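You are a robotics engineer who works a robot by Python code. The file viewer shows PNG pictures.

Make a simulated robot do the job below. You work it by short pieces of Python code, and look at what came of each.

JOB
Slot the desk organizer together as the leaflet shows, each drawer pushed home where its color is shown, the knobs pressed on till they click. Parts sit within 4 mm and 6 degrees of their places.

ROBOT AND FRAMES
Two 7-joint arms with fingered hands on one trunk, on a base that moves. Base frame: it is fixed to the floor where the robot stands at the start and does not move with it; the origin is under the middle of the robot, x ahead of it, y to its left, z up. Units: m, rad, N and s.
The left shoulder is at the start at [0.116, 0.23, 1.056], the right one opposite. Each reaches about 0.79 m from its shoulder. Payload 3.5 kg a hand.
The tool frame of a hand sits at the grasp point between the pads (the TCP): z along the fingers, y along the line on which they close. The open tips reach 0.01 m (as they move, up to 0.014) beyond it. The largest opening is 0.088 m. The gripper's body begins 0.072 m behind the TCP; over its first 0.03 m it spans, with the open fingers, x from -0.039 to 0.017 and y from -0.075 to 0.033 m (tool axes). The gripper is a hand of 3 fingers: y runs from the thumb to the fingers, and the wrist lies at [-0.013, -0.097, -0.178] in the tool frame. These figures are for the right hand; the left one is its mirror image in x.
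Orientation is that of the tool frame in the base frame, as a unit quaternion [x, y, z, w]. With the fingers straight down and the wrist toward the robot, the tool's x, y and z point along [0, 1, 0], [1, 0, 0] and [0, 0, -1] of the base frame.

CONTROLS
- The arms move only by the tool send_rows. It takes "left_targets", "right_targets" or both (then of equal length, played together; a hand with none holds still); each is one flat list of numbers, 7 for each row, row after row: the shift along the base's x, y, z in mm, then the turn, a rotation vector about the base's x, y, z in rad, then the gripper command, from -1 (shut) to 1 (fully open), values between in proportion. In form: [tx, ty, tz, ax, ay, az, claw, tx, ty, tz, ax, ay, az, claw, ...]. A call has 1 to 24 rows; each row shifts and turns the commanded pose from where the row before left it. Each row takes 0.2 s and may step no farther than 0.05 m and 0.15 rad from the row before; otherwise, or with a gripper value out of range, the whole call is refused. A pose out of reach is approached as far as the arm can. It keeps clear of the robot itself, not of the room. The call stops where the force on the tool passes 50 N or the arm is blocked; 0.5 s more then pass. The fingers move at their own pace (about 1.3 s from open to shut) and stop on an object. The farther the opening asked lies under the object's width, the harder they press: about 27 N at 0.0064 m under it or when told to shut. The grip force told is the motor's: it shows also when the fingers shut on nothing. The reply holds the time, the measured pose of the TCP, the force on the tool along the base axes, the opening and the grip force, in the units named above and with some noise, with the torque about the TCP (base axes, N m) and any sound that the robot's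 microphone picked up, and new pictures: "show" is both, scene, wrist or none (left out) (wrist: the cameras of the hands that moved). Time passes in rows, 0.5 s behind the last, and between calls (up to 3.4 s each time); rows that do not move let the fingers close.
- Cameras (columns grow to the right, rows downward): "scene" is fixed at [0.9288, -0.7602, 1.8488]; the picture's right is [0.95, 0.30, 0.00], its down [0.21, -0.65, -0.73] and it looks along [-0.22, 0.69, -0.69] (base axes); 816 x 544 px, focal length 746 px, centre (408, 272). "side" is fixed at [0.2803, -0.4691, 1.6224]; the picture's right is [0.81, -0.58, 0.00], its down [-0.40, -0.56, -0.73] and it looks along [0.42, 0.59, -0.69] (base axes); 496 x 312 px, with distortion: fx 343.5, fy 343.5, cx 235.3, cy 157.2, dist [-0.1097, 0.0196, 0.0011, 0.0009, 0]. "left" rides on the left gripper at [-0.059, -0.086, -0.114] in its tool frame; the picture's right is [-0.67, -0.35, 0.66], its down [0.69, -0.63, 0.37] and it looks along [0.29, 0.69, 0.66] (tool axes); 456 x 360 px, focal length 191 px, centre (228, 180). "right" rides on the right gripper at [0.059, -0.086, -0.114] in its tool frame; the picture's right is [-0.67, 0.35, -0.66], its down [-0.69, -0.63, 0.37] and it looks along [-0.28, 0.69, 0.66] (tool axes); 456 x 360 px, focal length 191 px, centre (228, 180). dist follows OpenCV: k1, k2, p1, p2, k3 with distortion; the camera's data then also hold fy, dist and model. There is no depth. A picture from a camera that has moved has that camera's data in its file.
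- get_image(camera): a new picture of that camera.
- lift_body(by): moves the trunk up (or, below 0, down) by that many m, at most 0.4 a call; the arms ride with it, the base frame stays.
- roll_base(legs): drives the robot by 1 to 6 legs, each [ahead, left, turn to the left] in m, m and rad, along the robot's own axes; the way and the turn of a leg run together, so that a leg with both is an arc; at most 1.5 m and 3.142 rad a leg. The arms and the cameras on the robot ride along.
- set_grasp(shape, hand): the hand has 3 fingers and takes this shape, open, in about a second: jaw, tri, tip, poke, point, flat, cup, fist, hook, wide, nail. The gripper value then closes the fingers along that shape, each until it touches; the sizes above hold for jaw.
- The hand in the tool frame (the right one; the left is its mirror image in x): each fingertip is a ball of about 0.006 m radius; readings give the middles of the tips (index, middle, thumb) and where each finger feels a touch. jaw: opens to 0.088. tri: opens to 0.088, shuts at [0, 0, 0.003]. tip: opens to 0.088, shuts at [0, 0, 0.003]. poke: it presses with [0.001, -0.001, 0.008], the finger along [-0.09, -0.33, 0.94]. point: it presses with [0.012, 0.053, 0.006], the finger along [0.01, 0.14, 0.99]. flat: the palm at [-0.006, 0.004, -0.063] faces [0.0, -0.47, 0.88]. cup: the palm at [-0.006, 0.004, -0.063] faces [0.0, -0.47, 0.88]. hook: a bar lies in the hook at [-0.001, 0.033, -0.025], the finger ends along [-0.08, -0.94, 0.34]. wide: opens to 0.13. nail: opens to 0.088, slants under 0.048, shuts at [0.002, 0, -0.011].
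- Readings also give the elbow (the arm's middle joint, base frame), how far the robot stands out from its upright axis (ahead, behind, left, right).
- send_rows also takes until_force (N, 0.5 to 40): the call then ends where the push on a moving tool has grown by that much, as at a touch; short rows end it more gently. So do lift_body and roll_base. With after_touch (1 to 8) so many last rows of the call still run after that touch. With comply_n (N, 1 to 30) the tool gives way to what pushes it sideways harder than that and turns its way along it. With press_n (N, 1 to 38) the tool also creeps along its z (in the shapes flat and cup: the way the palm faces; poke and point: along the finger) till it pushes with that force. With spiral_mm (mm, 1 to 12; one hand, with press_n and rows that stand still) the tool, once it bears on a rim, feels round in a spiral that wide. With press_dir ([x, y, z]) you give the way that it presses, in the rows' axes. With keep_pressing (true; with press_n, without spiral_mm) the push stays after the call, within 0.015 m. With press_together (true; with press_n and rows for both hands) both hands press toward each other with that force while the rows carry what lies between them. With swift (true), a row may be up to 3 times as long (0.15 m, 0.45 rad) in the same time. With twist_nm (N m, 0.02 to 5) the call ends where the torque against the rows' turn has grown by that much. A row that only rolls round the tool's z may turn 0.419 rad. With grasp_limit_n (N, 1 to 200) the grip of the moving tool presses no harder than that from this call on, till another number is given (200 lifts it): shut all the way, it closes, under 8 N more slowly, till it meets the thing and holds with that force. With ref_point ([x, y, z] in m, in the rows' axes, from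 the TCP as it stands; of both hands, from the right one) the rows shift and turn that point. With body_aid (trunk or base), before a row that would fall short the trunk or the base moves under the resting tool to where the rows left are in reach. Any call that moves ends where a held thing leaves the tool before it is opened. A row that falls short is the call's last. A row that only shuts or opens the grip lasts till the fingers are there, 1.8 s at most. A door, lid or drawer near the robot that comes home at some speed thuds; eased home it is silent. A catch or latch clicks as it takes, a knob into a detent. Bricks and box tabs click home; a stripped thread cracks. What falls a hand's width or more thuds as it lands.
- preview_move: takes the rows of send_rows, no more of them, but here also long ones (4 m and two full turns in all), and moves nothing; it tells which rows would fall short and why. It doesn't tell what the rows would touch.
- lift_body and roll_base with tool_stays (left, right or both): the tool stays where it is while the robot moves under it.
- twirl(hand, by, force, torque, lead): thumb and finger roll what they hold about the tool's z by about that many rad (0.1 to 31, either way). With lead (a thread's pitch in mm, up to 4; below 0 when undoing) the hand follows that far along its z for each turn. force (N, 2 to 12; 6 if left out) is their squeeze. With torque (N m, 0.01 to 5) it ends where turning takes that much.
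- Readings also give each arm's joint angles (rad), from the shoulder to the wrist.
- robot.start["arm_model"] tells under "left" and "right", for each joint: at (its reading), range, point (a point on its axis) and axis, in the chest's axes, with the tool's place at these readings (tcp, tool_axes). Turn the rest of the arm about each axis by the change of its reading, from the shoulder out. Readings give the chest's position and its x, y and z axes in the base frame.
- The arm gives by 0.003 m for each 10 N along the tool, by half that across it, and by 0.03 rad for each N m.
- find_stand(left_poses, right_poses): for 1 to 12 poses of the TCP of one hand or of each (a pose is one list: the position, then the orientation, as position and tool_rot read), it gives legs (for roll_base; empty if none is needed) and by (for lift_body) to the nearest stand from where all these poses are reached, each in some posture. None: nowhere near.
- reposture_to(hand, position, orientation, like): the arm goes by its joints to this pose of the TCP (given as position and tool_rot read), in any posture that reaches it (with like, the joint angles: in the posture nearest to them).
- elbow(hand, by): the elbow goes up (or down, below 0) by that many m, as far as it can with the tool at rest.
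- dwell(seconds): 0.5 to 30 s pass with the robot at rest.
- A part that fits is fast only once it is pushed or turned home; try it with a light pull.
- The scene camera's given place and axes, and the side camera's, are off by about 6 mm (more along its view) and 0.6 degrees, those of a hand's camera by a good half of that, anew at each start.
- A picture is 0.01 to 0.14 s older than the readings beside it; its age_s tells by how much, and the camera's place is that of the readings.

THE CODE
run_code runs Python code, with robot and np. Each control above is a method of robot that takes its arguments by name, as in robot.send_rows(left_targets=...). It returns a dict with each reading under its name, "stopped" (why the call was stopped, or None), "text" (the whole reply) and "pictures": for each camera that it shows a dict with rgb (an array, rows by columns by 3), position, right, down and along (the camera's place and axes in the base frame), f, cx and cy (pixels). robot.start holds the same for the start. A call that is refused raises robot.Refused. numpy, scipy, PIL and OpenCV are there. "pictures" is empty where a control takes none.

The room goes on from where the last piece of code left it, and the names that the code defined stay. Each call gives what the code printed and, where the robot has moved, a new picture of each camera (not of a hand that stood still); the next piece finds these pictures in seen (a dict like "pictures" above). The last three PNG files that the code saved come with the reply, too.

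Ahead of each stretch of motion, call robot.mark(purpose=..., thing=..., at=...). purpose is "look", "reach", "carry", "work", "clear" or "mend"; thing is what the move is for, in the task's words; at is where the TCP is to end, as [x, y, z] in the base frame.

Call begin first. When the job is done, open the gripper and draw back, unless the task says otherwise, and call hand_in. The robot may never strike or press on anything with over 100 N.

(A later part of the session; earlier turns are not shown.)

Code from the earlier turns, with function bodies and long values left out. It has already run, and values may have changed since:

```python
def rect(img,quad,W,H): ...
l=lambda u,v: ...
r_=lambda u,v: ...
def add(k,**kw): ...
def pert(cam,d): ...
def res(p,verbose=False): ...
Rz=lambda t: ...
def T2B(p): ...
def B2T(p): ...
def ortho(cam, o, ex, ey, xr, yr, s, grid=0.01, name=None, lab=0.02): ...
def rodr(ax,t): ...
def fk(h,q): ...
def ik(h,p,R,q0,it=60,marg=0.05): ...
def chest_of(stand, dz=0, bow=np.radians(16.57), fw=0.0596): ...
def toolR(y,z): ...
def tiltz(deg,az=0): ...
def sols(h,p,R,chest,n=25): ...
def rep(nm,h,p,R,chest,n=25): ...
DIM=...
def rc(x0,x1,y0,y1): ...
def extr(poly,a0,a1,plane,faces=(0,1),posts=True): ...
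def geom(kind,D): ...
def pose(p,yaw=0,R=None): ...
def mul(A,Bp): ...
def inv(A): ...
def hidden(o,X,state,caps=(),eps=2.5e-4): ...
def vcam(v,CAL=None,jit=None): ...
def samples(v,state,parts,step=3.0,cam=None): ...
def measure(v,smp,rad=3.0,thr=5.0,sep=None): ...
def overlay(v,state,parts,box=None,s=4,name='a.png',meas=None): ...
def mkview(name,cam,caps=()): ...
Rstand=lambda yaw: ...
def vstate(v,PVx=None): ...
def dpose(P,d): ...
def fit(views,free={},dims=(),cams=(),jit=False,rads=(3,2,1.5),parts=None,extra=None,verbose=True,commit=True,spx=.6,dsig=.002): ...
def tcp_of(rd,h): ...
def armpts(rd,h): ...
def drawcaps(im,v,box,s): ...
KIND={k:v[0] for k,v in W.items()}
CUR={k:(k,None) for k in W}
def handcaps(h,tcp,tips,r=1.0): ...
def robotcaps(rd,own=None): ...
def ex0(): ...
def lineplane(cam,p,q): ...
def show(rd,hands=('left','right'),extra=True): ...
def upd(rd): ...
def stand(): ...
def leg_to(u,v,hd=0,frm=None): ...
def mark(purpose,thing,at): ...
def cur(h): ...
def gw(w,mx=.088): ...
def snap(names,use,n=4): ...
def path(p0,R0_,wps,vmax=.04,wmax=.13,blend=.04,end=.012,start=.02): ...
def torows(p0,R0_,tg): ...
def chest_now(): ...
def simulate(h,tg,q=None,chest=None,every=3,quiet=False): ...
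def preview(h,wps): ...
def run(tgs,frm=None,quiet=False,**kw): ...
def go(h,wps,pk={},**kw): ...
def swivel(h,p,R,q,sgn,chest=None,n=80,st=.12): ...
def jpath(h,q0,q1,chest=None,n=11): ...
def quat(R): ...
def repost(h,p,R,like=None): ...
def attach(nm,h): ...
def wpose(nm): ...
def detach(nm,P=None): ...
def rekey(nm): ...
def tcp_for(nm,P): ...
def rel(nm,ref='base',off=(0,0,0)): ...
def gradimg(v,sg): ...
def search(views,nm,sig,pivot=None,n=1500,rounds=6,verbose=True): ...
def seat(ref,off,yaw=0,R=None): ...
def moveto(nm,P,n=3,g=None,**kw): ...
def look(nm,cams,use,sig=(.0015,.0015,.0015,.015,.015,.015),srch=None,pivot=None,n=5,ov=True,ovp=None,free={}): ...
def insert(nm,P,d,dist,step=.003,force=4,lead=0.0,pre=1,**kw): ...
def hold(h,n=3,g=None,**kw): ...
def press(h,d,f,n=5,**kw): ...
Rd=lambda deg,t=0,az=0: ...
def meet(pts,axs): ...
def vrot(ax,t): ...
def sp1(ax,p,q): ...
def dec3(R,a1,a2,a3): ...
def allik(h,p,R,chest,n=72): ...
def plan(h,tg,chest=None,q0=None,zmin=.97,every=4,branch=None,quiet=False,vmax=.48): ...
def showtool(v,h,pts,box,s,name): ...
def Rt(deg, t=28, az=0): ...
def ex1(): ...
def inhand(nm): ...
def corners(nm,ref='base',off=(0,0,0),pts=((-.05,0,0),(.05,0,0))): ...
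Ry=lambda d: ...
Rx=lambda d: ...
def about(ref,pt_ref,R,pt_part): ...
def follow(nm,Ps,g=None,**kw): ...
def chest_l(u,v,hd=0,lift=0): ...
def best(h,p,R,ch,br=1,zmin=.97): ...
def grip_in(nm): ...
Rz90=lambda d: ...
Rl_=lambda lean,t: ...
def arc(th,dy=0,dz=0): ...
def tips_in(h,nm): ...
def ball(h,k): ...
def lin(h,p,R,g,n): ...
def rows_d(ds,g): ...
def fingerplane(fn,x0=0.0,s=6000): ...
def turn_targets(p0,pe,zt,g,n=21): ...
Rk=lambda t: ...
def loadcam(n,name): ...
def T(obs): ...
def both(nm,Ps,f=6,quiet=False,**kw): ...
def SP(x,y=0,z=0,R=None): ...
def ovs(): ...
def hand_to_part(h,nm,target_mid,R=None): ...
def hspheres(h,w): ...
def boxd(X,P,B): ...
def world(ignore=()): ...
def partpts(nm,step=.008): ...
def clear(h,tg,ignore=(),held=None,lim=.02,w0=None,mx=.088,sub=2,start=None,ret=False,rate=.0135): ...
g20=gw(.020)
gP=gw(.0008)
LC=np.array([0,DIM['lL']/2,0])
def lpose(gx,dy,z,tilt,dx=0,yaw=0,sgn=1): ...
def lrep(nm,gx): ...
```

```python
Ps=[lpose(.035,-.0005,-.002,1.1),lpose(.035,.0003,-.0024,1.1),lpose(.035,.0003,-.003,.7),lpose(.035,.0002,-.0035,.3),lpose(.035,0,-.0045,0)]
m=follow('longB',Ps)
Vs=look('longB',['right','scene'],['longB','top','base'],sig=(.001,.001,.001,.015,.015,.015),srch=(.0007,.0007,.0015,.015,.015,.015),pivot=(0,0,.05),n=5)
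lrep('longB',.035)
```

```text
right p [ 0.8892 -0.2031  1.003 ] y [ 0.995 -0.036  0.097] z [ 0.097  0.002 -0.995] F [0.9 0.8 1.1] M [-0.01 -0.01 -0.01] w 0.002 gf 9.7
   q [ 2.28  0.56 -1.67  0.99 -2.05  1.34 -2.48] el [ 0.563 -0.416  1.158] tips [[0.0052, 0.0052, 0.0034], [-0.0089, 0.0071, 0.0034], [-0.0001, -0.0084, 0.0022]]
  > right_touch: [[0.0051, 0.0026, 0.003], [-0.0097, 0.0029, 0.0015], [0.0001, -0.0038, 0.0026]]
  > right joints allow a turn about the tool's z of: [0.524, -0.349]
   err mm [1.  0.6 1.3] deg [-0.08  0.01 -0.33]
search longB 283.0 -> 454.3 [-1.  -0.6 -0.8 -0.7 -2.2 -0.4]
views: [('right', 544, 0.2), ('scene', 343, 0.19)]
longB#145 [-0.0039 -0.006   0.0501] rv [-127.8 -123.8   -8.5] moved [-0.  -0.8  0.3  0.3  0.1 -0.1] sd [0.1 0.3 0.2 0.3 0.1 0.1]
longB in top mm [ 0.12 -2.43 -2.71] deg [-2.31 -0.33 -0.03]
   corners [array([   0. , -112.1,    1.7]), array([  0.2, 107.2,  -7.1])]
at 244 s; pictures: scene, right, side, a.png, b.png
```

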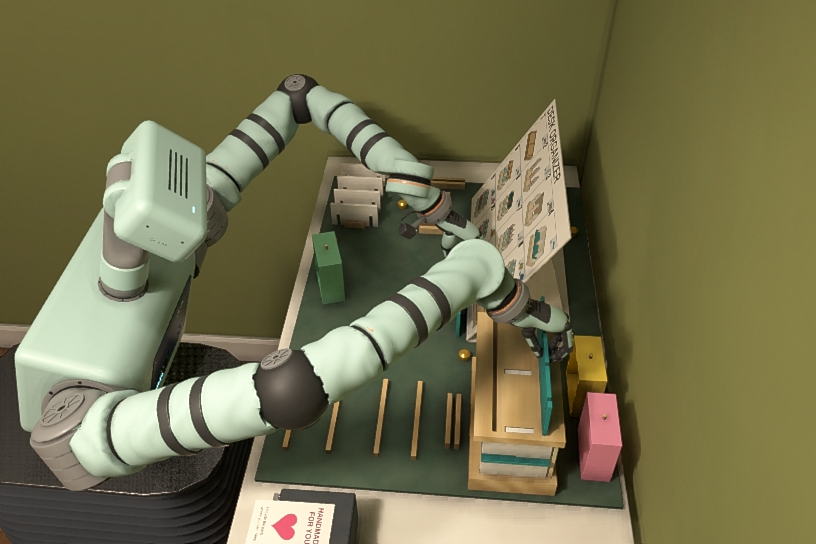

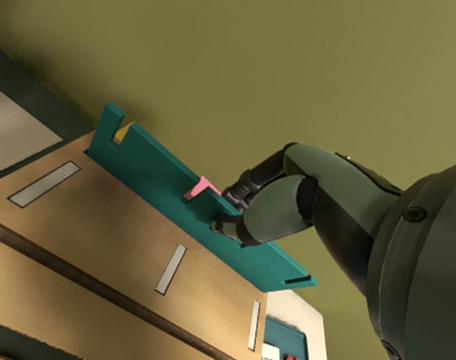

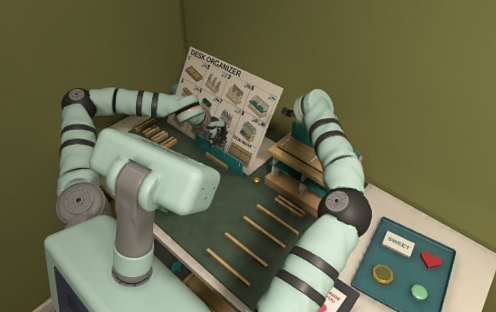

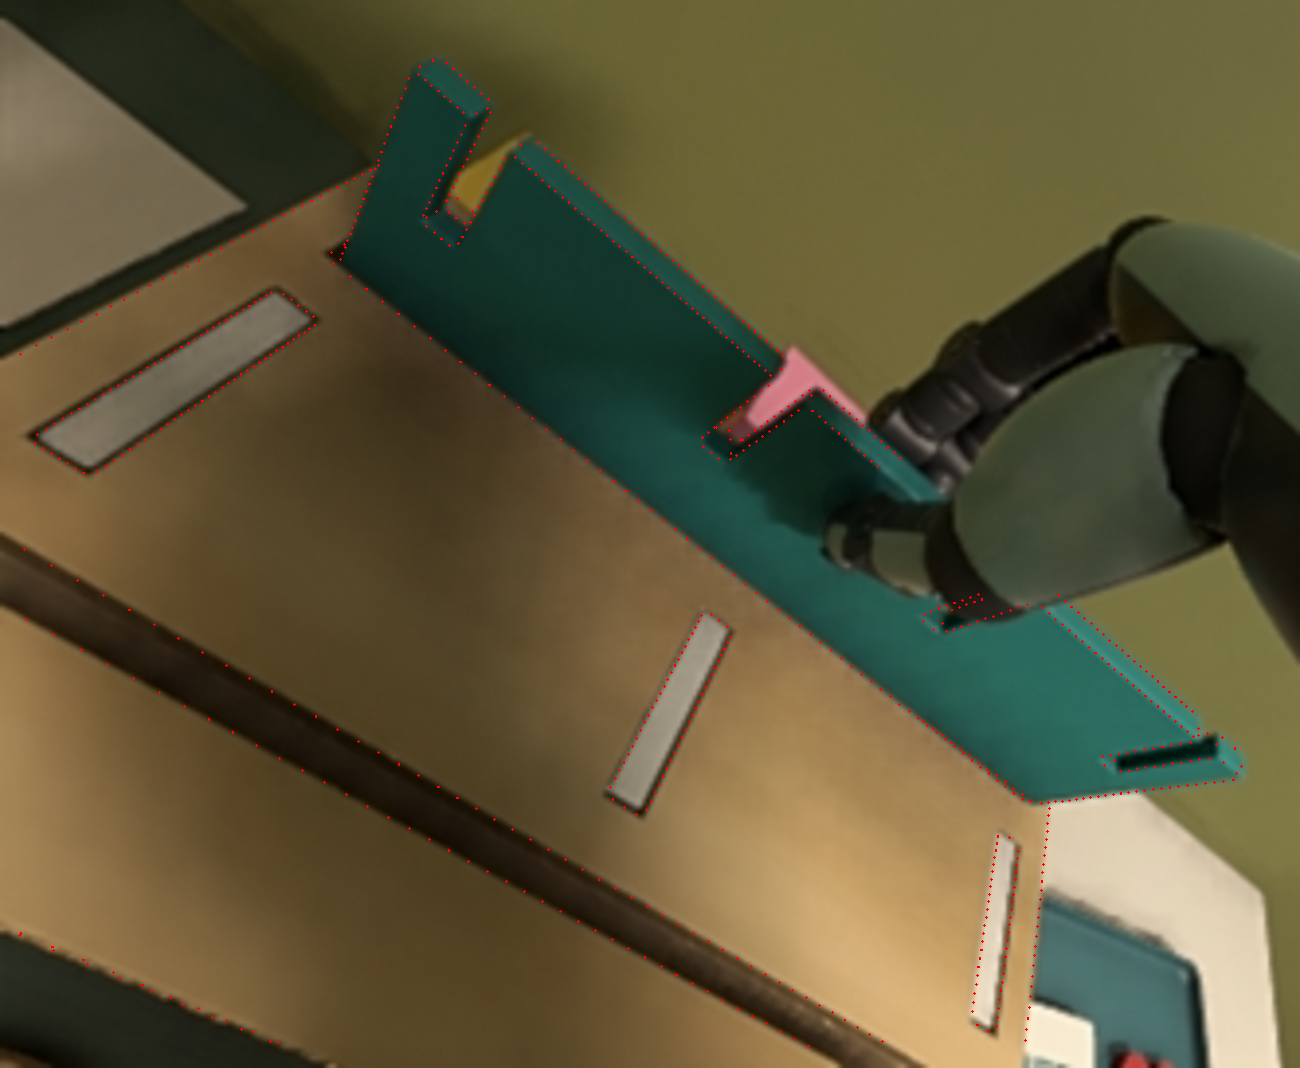

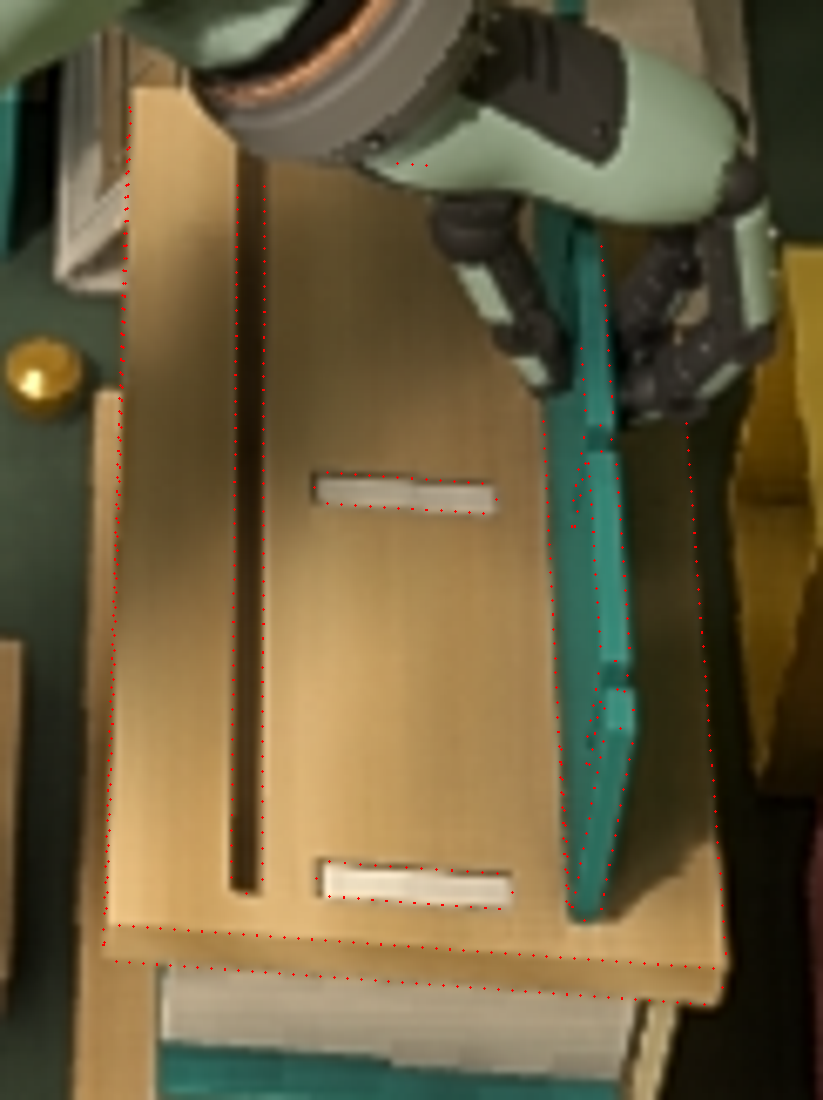

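```python
p,R=cur('right')
tg=[(p+[0,.0012,.0005],R,gP),(p+[0,.0026,.0005],R,gP),(p+[0,.0030,-.001],Rx(.6)@R,gP),(p+[0,.0024,-.003],Rx(1.3)@R,gP),(p+[0,.0014,-.0052],Rx(2)@R,gP)]
m=run({'right':tg},until_force=6)
Vs=look('longB',['right','scene'],['longB','top','base'],sig=(.001,.001,.001,.015,.015,.015),srch=(.0007,.0007,.0015,.015,.02,.015),pivot=(0,0,.05),n=5)
lrep('longB',.035)
```

```text
STOPPED: stopped in row 5 (right hand): the force on the tool changed by as much as was asked; the commanded pose now lies on the row's line, as far along as the tool got
right p [ 0.8866 -0.2013  1.0031] y [ 0.995 -0.036  0.095] z [ 0.096  0.03  -0.995] F [-0.2  0.   3.3] M [ 0.03 -0.02  0.03] w 0.0024 gf 10.1
   q [ 2.27  0.57 -1.66  1.   -2.05  1.33 -2.46] el [ 0.563 -0.415  1.158] tips [[0.0048, 0.0065, 0.0041], [-0.01, 0.007, 0.0032], [-0.0001, -0.0084, 0.0022]]
  > right_touch: [[0.0054, 0.0015, 0.0032], [-0.0103, 0.003, 0.0015], [0.0, -0.0044, 0.002]]
  > right joints allow a turn about the tool's z of: [0.524, -0.349]
  > stopped in row 5 (right hand): the force on the tool changed by as much as was asked; the commanded pose now lies on the row's line, as far along as the tool got
   err mm [-2.6  0.4  5.3] deg [-0.45  0.05  0.16]
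search longB 275.8 -> 448.5 [ 0.7  2.1 -0.1 -1.1 -1.5 -0.1]
views: [('right', 474, 0.26), ('scene', 333, 0.25)]
longB#146 [-0.0059 -0.0033  0.0498] rv [129.  125.    9.4] moved [-1.3 -0.4 -0.2  0.  -0.2  0.1] sd [0.2 0.3 0.2 0.3 0.1 0.1]
longB in top mm [ 0.08 -1.34 -2.13] deg [-2.55 -1.26 -0.01]
   corners [array([   0. , -111. ,    2.8]), array([  0.2, 108.3,  -7. ])]
at 246 s; pictures: scene, side, a.png, b.png
```

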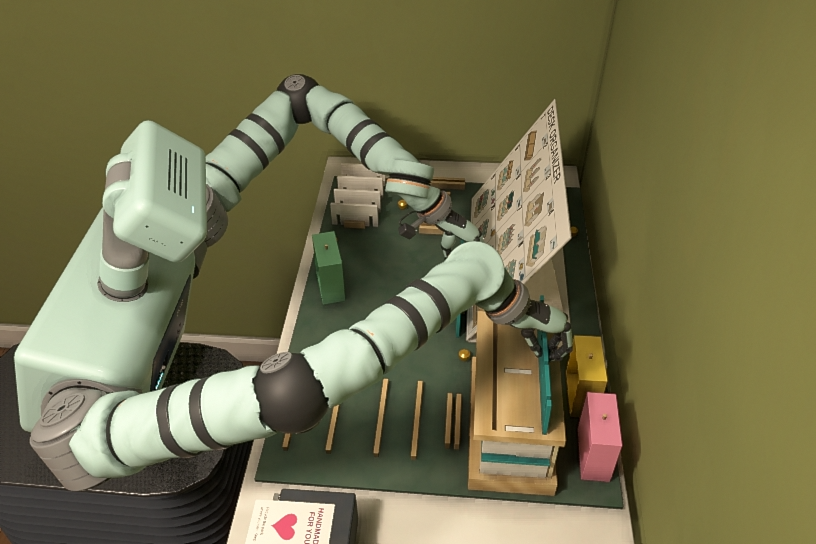

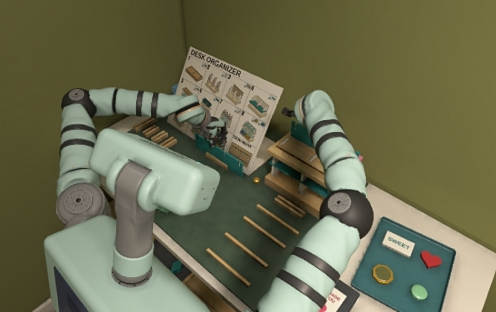

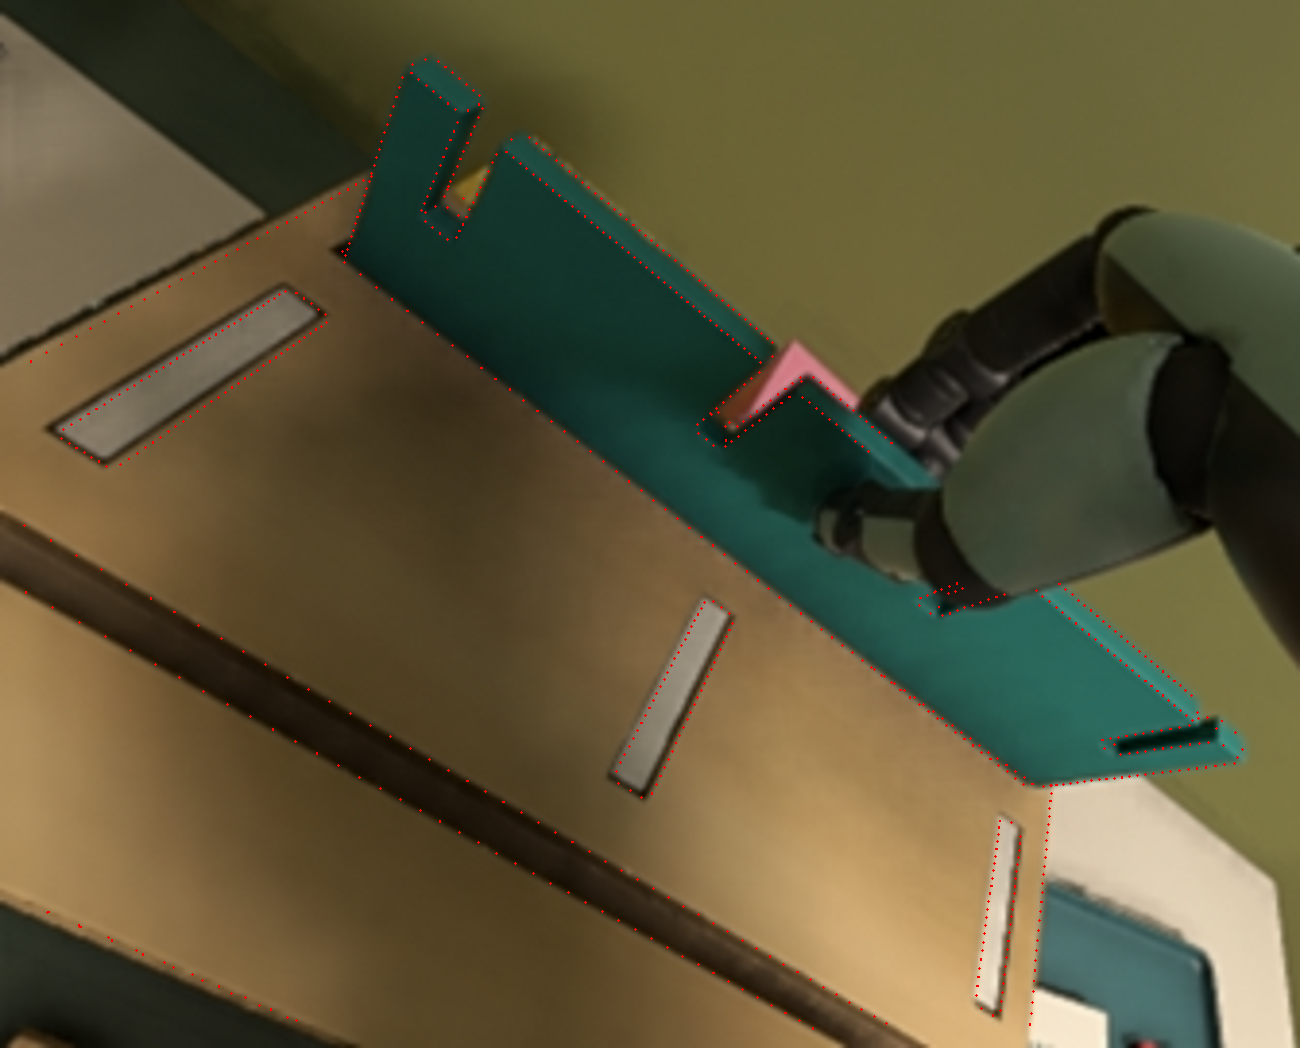

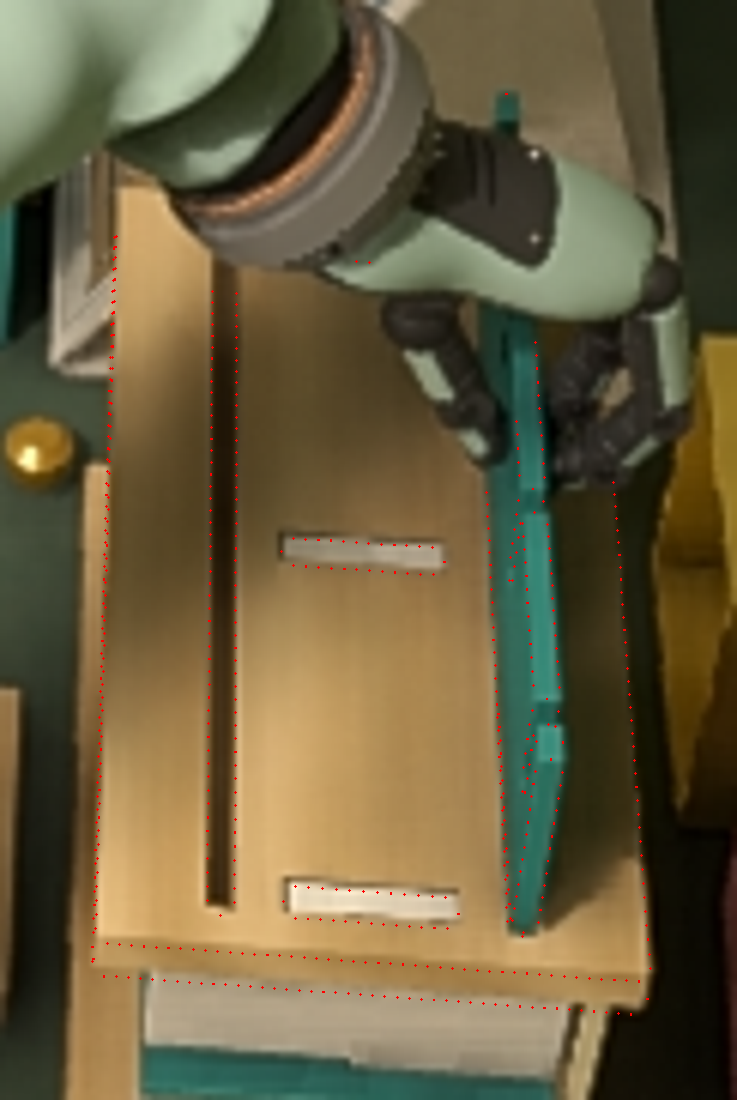

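```python
for v in Vs: v['jit']=None
kt=rekey('top')
for v in Vs: v['objs']['top']=(KIND['top'],kt,None)
search(Vs,'top',(.0007,.002,.0005,.001,.001,.004))
search(Vs,'longB',(.0007,.001,.001,.01,.015,.01),pivot=(0,0,.05))
fit(Vs,{CUR['longB'][0]:(.001,.001,.001,.015,.015,.015),kt:(.0007,.0015,.0004,.001,.001,.003)},rads=(2.5,1.5),jit=True)
lrep('longB',.035)
overlay(Vs[0],vstate(Vs[0]),['longB','top'],name='a.png'); overlay(Vs[1],vstate(Vs[1]),['longB','top','base'],name='b.png')
```

```text
search top 923.1 -> 1177.3 [ 0.5  2.3 -0.   0.1 -0.   0. ]
search longB 449.2 -> 507.9 [1.3 0.4 0.4 0.1 0.1 0.1]
views: [('right', 534, 0.2), ('scene', 337, 0.2)]
longB#146 [-0.0047 -0.0033  0.0503] rv [-129.1 -125.1   -9.4] moved [-0.3 -0.4  0.1  0.   0.  -0.1] sd [0.3 0.3 0.3 0.3 0.1 0.1]
top#147 [ 0.8528 -0.202   0.9553] rv [ 0.1 -0.  -0.3] moved [-0.5 -0.3  0.1 -0.  -0.  -0. ] sd [0.1 0.2 0.3 0.1 0.1 0.1]
longB in top mm [ 0.14 -2.19 -2.72] deg [-2.52 -1.16 -0.01]
   corners [array([   0.1, -111.8,    2.1]), array([  0.2, 107.4,  -7.5])]
at 246 s; pictures: a.png, b.png
```

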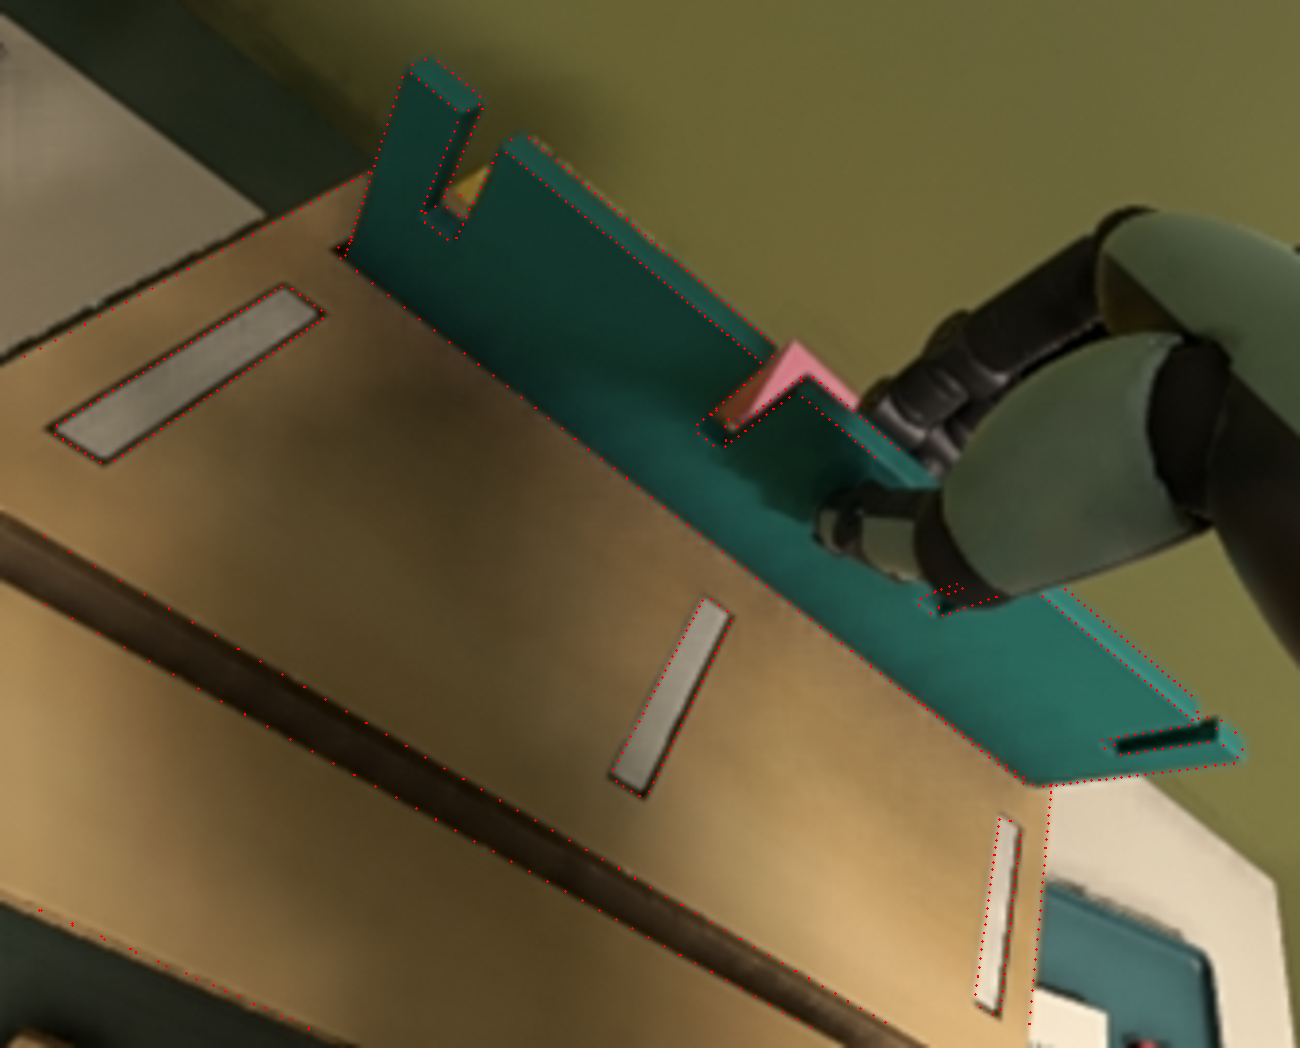

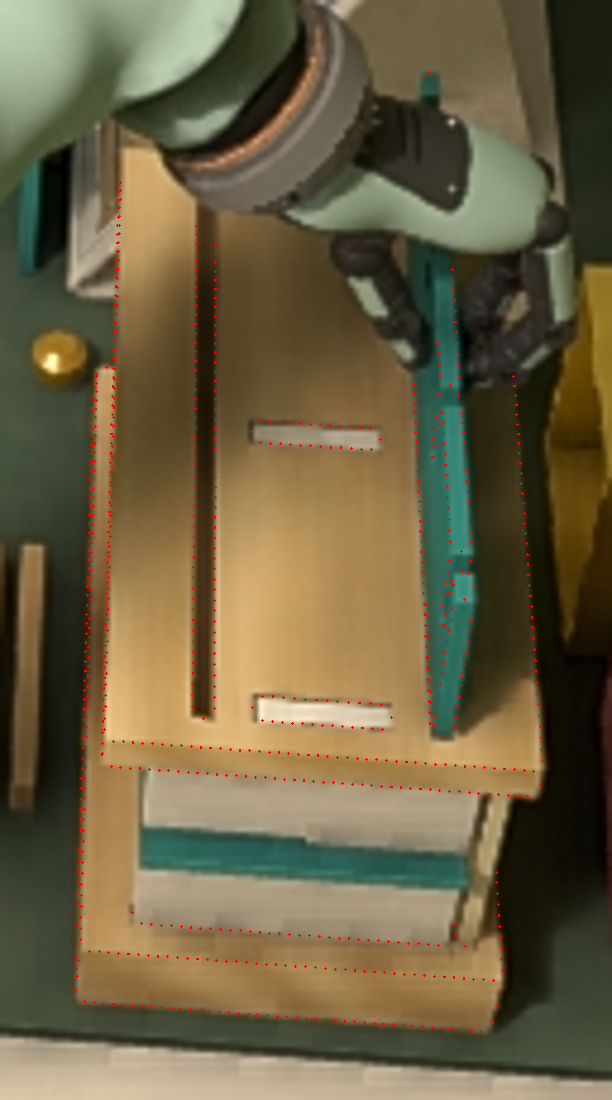

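```python
p,R=cur('right')
mark('mend','long divider',p+[0,.001,-.004])
tg=[(p+[.0005,0,.002],R,gP),(p+[.001,0,.0035],R,gP),(p+[.001,.0022,.0035],R,gP),(p+[.001,.0025,.002],R,gP),(p+[.001,.0025,0],R,gP),(p+[.001,.002,-.002],R,gP),(p+[.001,.0012,-.004],R,gP)]
m=run({'right':tg},until_force=6)
def look2(nm,cams,use,srch,pivot=(0,0,.05),n=5,ovp=None,tsig=(.0007,.0015,.0004,.001,.001,.003),also=()):
    rekey(nm); kt=rekey('top'); Vs=snap(cams,use,n)
    search(Vs,'top',(.0005,.0015,.0004,.001,.001,.003),n=600); search(Vs,nm,srch,pivot=pivot)
    fit(Vs,{CUR[nm][0]:(.001,.001,.001,.015,.015,.015),kt:tsig},rads=(2.5,1.5),jit=True)
    for v,f in zip(Vs,('a.png','b.png','c.png')): overlay(v,vstate(v),ovp or use[:2],name=f)
    return Vs
Vs=look2('longB',['right','scene'],['longB','top','base'],(.0007,.001,.0015,.015,.025,.01))
lrep('longB',.035)
```

```text
right p [ 0.8888 -0.2001  0.9978] y [ 0.995 -0.033  0.097] z [ 0.098  0.031 -0.995] F [0.7 0.8 1.8] M [ 0.04 -0.01  0.02] w 0.0024 gf 10.2
   q [ 2.26  0.56 -1.66  0.99 -2.05  1.32 -2.46] el [ 0.563 -0.416  1.154] tips [[0.0048, 0.0065, 0.0041], [-0.01, 0.007, 0.0032], [-0.0001, -0.0084, 0.0022]]
  > right_touch: [[0.0053, 0.0027, 0.0023], [-0.0102, 0.0033, 0.0011], [0.0003, -0.004, 0.002]]
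  > right joints allow a turn about the tool's z of: [0.524, -0.349]
   err mm [ 1.2 -0.  -1.3] deg [ 0.06 -0.09  0.16]
search top 810.3 -> 1131.4 [ 0.8  1.8 -0.   0.  -0.  -0.1]
search longB 248.2 -> 433.0 [ 1.4 -0.1 -1.1  0.6  2.3  0.5]
views: [('right', 553, 0.18), ('scene', 344, 0.19)]
longB#148 [-0.0012 -0.0049  0.0494] rv [-127.1 -123.8   -7.7] moved [ 0.  -0.9  0.2  0.4  0.  -0.1] sd [0.3 0.3 0.3 0.3 0.1 0.1]
top#149 [ 0.8529 -0.2002  0.9553] rv [ 0.1 -0.1 -0.3] moved [-0.7 -0.   0.1 -0.   0.   0.1] sd [0.1 0.2 0.3 0.1 0.1 0.1]
longB in top mm [ 0.77  0.76 -7.26] deg [-0.08 -0.3   0.01]
   corners [array([   0.8, -109. ,   -7.1]), array([  0.8, 110.5,  -7.4])]
at 248 s; pictures: scene, right, side, a.png, b.png
```

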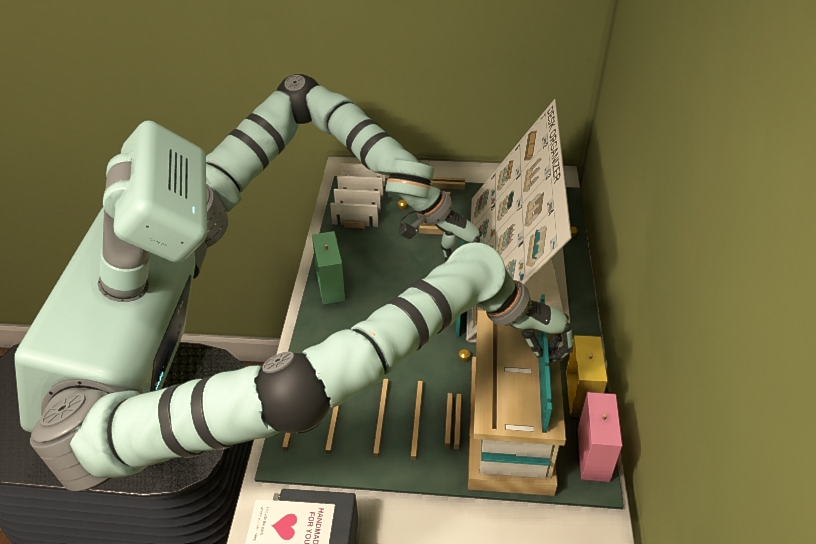

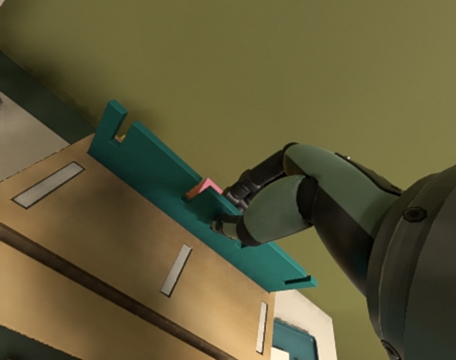

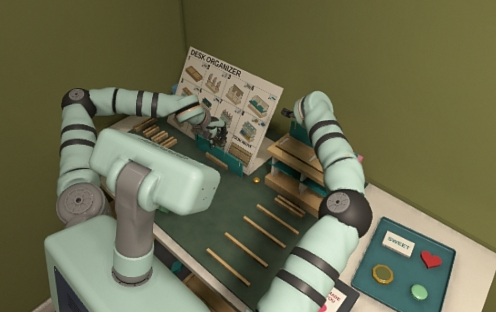

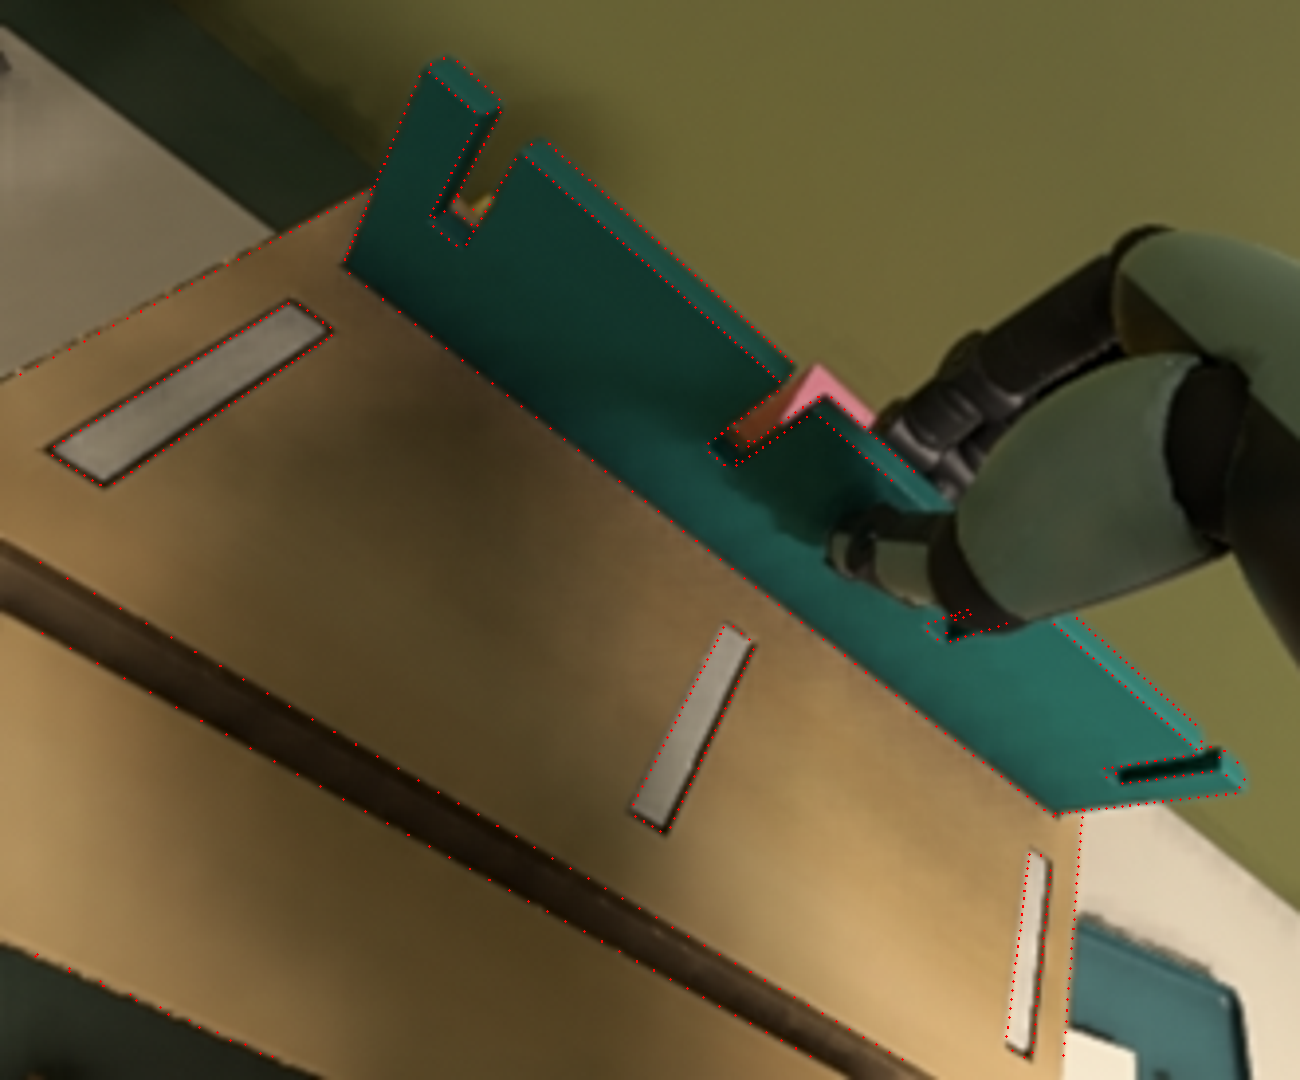

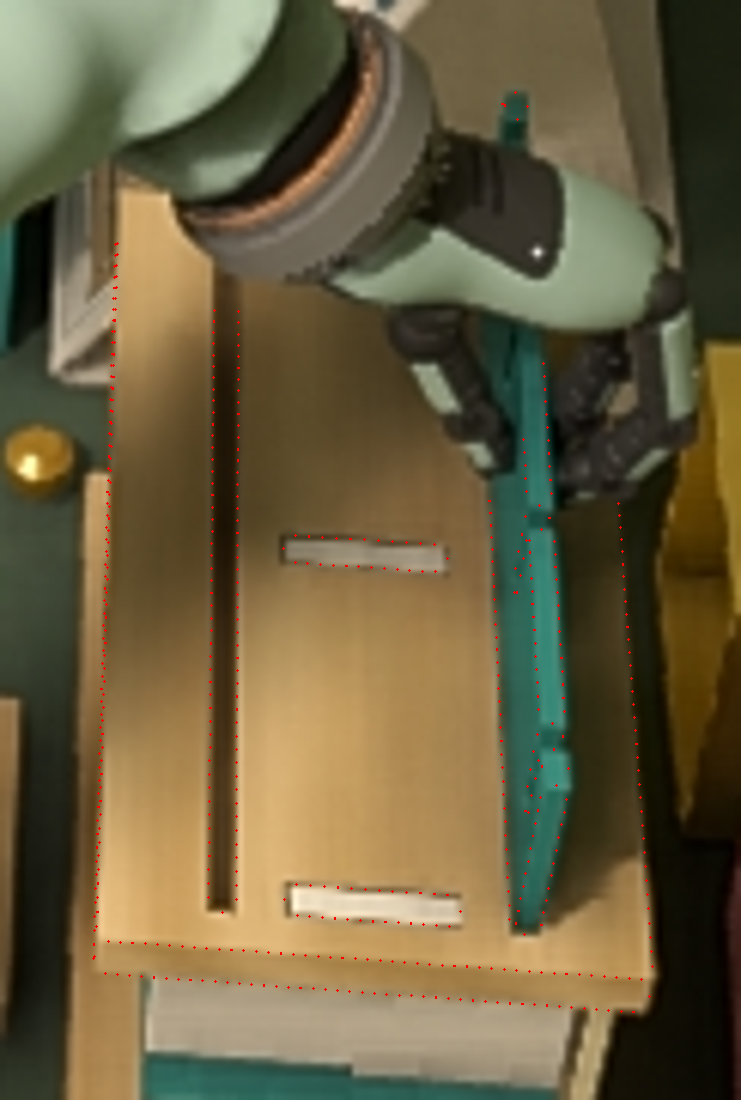

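```python
p,R=cur('right')
mark('work','long divider',p+[0,-.004,0])
m=run({'right':[(p+[0,-.002,0],R,gP),(p+[-.0003,-.0041,0],R,gP)]},quiet=True); show(m,['right'],False)
p,R=cur('right'); detach('longB')
trr=[(p,R,g20)]*2+path(p,R,[(p+[0,0,.034],R,g20),((.84,-.26,1.05),Rd(0,5,0),g20),((.68,-.47,1.04),Rd(0),g20)],blend=.015,start=.012)
pA=np.array([.7603,.0962,.8625])
tl=path(*cur('left'),[(pA,Rd(-.1),g20)],vmax=.012,end=.006)
tl=[(*cur('left'),g20)]*(len(trr)-len(tl))+tl
simulate('right',trr,every=4); clear('right',trr); clear('left',tl)
mark('clear','long divider',trr[-1][0])
m=run({'right':trr,'left':tl})
print(tips_in('left','longA'))
```

```text
right p [ 0.8886 -0.2029  0.9989] y [ 0.995 -0.036  0.097] z [ 0.098  0.031 -0.995] F [ 0.7 -0.6  3.1] M [ 0.02  0.01 -0.01] w 0.0024 gf 9.9
  > right_touch: [[0.0052, 0.0019, 0.0024], [-0.0104, 0.0034, 0.0018], [-0.0003, -0.0044, 0.0026]]
  > right joints allow a turn about the tool's z of: [0.698, -0.349]
0 ok [ 0.889 -0.203  0.999] q [ 2.25  0.56 -1.65  0.98 -2.04  1.31 -2.46] el [ 0.57 -0.42  1.15] wr [ 0.77 -0.22  1.17]
4 ok [ 0.862 -0.234  1.042] q [ 2.34  0.71 -1.66  1.15 -2.02  1.38 -2.51] el [ 0.55 -0.45  1.18] wr [ 0.75 -0.25  1.21]
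8 ok [ 0.768 -0.354  1.046] q [ 2.41  1.21 -1.69  1.75 -2.03  1.44 -2.47] el [ 0.48 -0.59  1.2 ] wr [ 0.66 -0.37  1.22]
12 ok [ 0.687 -0.461  1.04 ] q [ 2.48  1.64 -1.72  2.05 -2.    1.52 -2.65] el [ 0.39 -0.68  1.17] wr [ 0.59 -0.47  1.22]
13 ok [ 0.68 -0.47  1.04] q [ 2.48  1.68 -1.72  2.06 -1.99  1.53 -2.67] el [ 0.38 -0.68  1.17] wr [ 0.58 -0.48  1.22]
right clear: longB 0.5(thumb@0)
left clear: longA 5.6(thumb@11), leaf 15.4(mid@13)
right p [ 0.6794 -0.471   1.0388] y [1.    0.002 0.004] z [ 0.004  0.001 -1.   ] F [-0.2  1.   0.6] M [-0.01  0.01  0.03] w 0.0189 gf 0.1
   q [ 2.47  1.69 -1.69  2.08 -2.    1.54 -2.68] el [ 0.382 -0.685  1.163] tips [[0.005, 0.0162, 0.0029], [-0.0106, 0.015, 0.0033], [-0.0005, -0.0168, 0.0018]]
left p [0.7603 0.0971 0.861 ] y [1.    0.001 0.001] z [ 0.001  0.006 -1.   ] F [ 0.8  0.7 -0.6] M [-0.01  0.01  0.02] w 0.019 gf 0.0
   q [ 1.91  1.51 -1.65  1.94 -2.23  1.07 -2.38] el [0.442 0.282 1.111] tips [[-0.0053, 0.0162, 0.0028], [0.0089, 0.0163, 0.003], [-0.0001, -0.0169, 0.0031]]
  > left joints allow a turn about the tool's z of: [0.349, -6.109]
  > right joints allow a turn about the tool's z of: [5.76, -0.175]
   err mm [-0.6 -1.  -1.2] deg [ 0.06 -0.25  0.13]
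   err mm [ 0.   0.9 -1.5] deg [ 0.32 -0.03  0.16]
[[ 17.2  -5.4  47.4]
 [ 17.3   8.8  47.3]
 [-15.9  -0.3  47.2]]
at 254 s; pictures: scene, right, left, side
```

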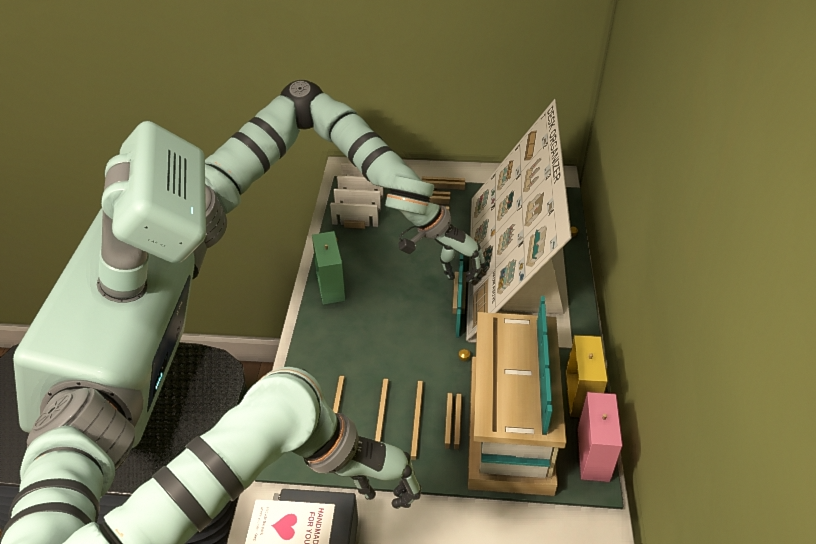

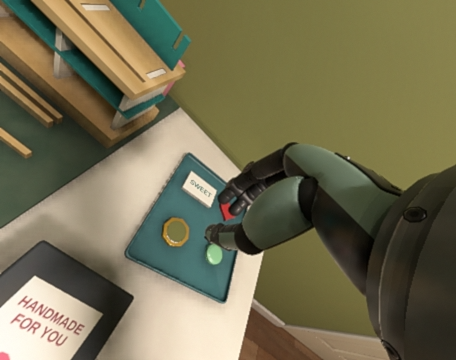

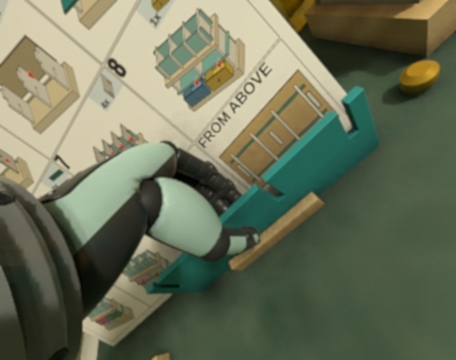

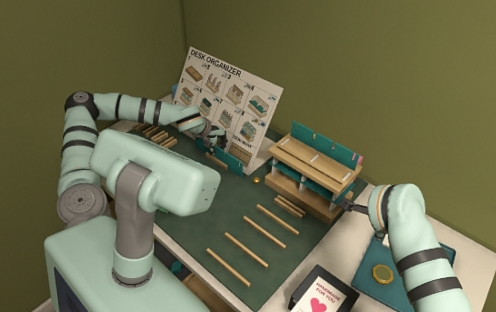

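```python
p,R=cur('left'); pA=np.array([.7603,.0965,.8612]); R0A=Rd(-.1)
mark('carry','long divider',(.818,-.2036,.998))
m=run({'left':[(pA,R0A,gP)]*3},grasp_limit_n=10); print(m['left_touch'])
rekey('top'); rekey('longB')
Vs=snap(['right','scene'],['top','longB','base','up1','up2','up3'],5)
search(Vs,'top',(.0005,.002,.0004,.001,.001,.003),n=600); search(Vs,'longB',(.0005,.001,.0003,.001,.03,.002),n=600)
fit(Vs,{CUR['top'][0]:(.0007,.0015,.0004,.001,.001,.003),CUR['longB'][0]:(.0007,.0015,.0004,.002,.03,.003)},rads=(2.5,1.5),jit=True)
lrep('longB',.035)
overlay(Vs[0],vstate(Vs[0]),['longB','top'],name='a.png'); overlay(Vs[1],vstate(Vs[1]),['longB','top','base'],name='b.png')
```

```text
left p [0.7607 0.0949 0.8621] y [ 1.    -0.009  0.002] z [ 0.002 -0.006 -1.   ] F [ 0.   0.  -0.3] M [ 0.03 -0.02 -0.03] w 0.0 gf 10.6
   q [ 1.9   1.52 -1.65  1.94 -2.22  1.06 -2.39] el [0.441 0.284 1.109] tips [[-0.0055, 0.0082, 0.0037], [0.0097, 0.0084, 0.0044], [-0.0005, -0.0074, 0.0033]]
  > left_mean force: [-0.21, 0.37, 0.51]
  > left_touch: [[-0.0048, 0.0035, 0.0029], [0.0087, 0.0031, 0.0042], [-0.0001, -0.0021, 0.0031]]
  > right_mean force: [0.21, -0.13, 0.11]
  > left joints allow a turn about the tool's z of: [0.349, -6.109]
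   err mm [ 0.4 -1.6  0.9] deg [-0.34 -0.13 -0.41]
[[-0.0048, 0.0035, 0.0029], [0.0087, 0.0031, 0.0042], [-0.0001, -0.0021, 0.0031]]
search top 940.6 -> 1169.6 [ 0.3 -3.8 -0.2 -0.  -0.   0. ]
search longB 232.7 -> 260.0 [-0.5 -1.7 -0.  -0.   0.3  0.1]
views: [('right', 423, 0.15), ('scene', 432, 0.17)]
top#151 [ 0.8529 -0.2038  0.9551] rv [ 0.1 -0.1 -0.3] moved [-0.4  0.2 -0.  -0.  -0.   0. ] sd [0.2 0.2 0.2 0.1 0.1 0.1]
longB#152 [ 0.8881 -0.2042  0.9488] rv [ 0.   0.1 -0.4] moved [ 0.1  0.  -0.3  0.   0.1  0. ] sd [0.5 0.4 0.4 0.1 0.5 0.1]
longB in top mm [ 0.19 -0.25 -6.28] deg [-0.02  0.17 -0.06]
   corners [array([   0.1, -110. ,   -6.2]), array([  0.3, 109.5,  -6.3])]
at 255 s; pictures: scene, left, side, a.png, b.png
```

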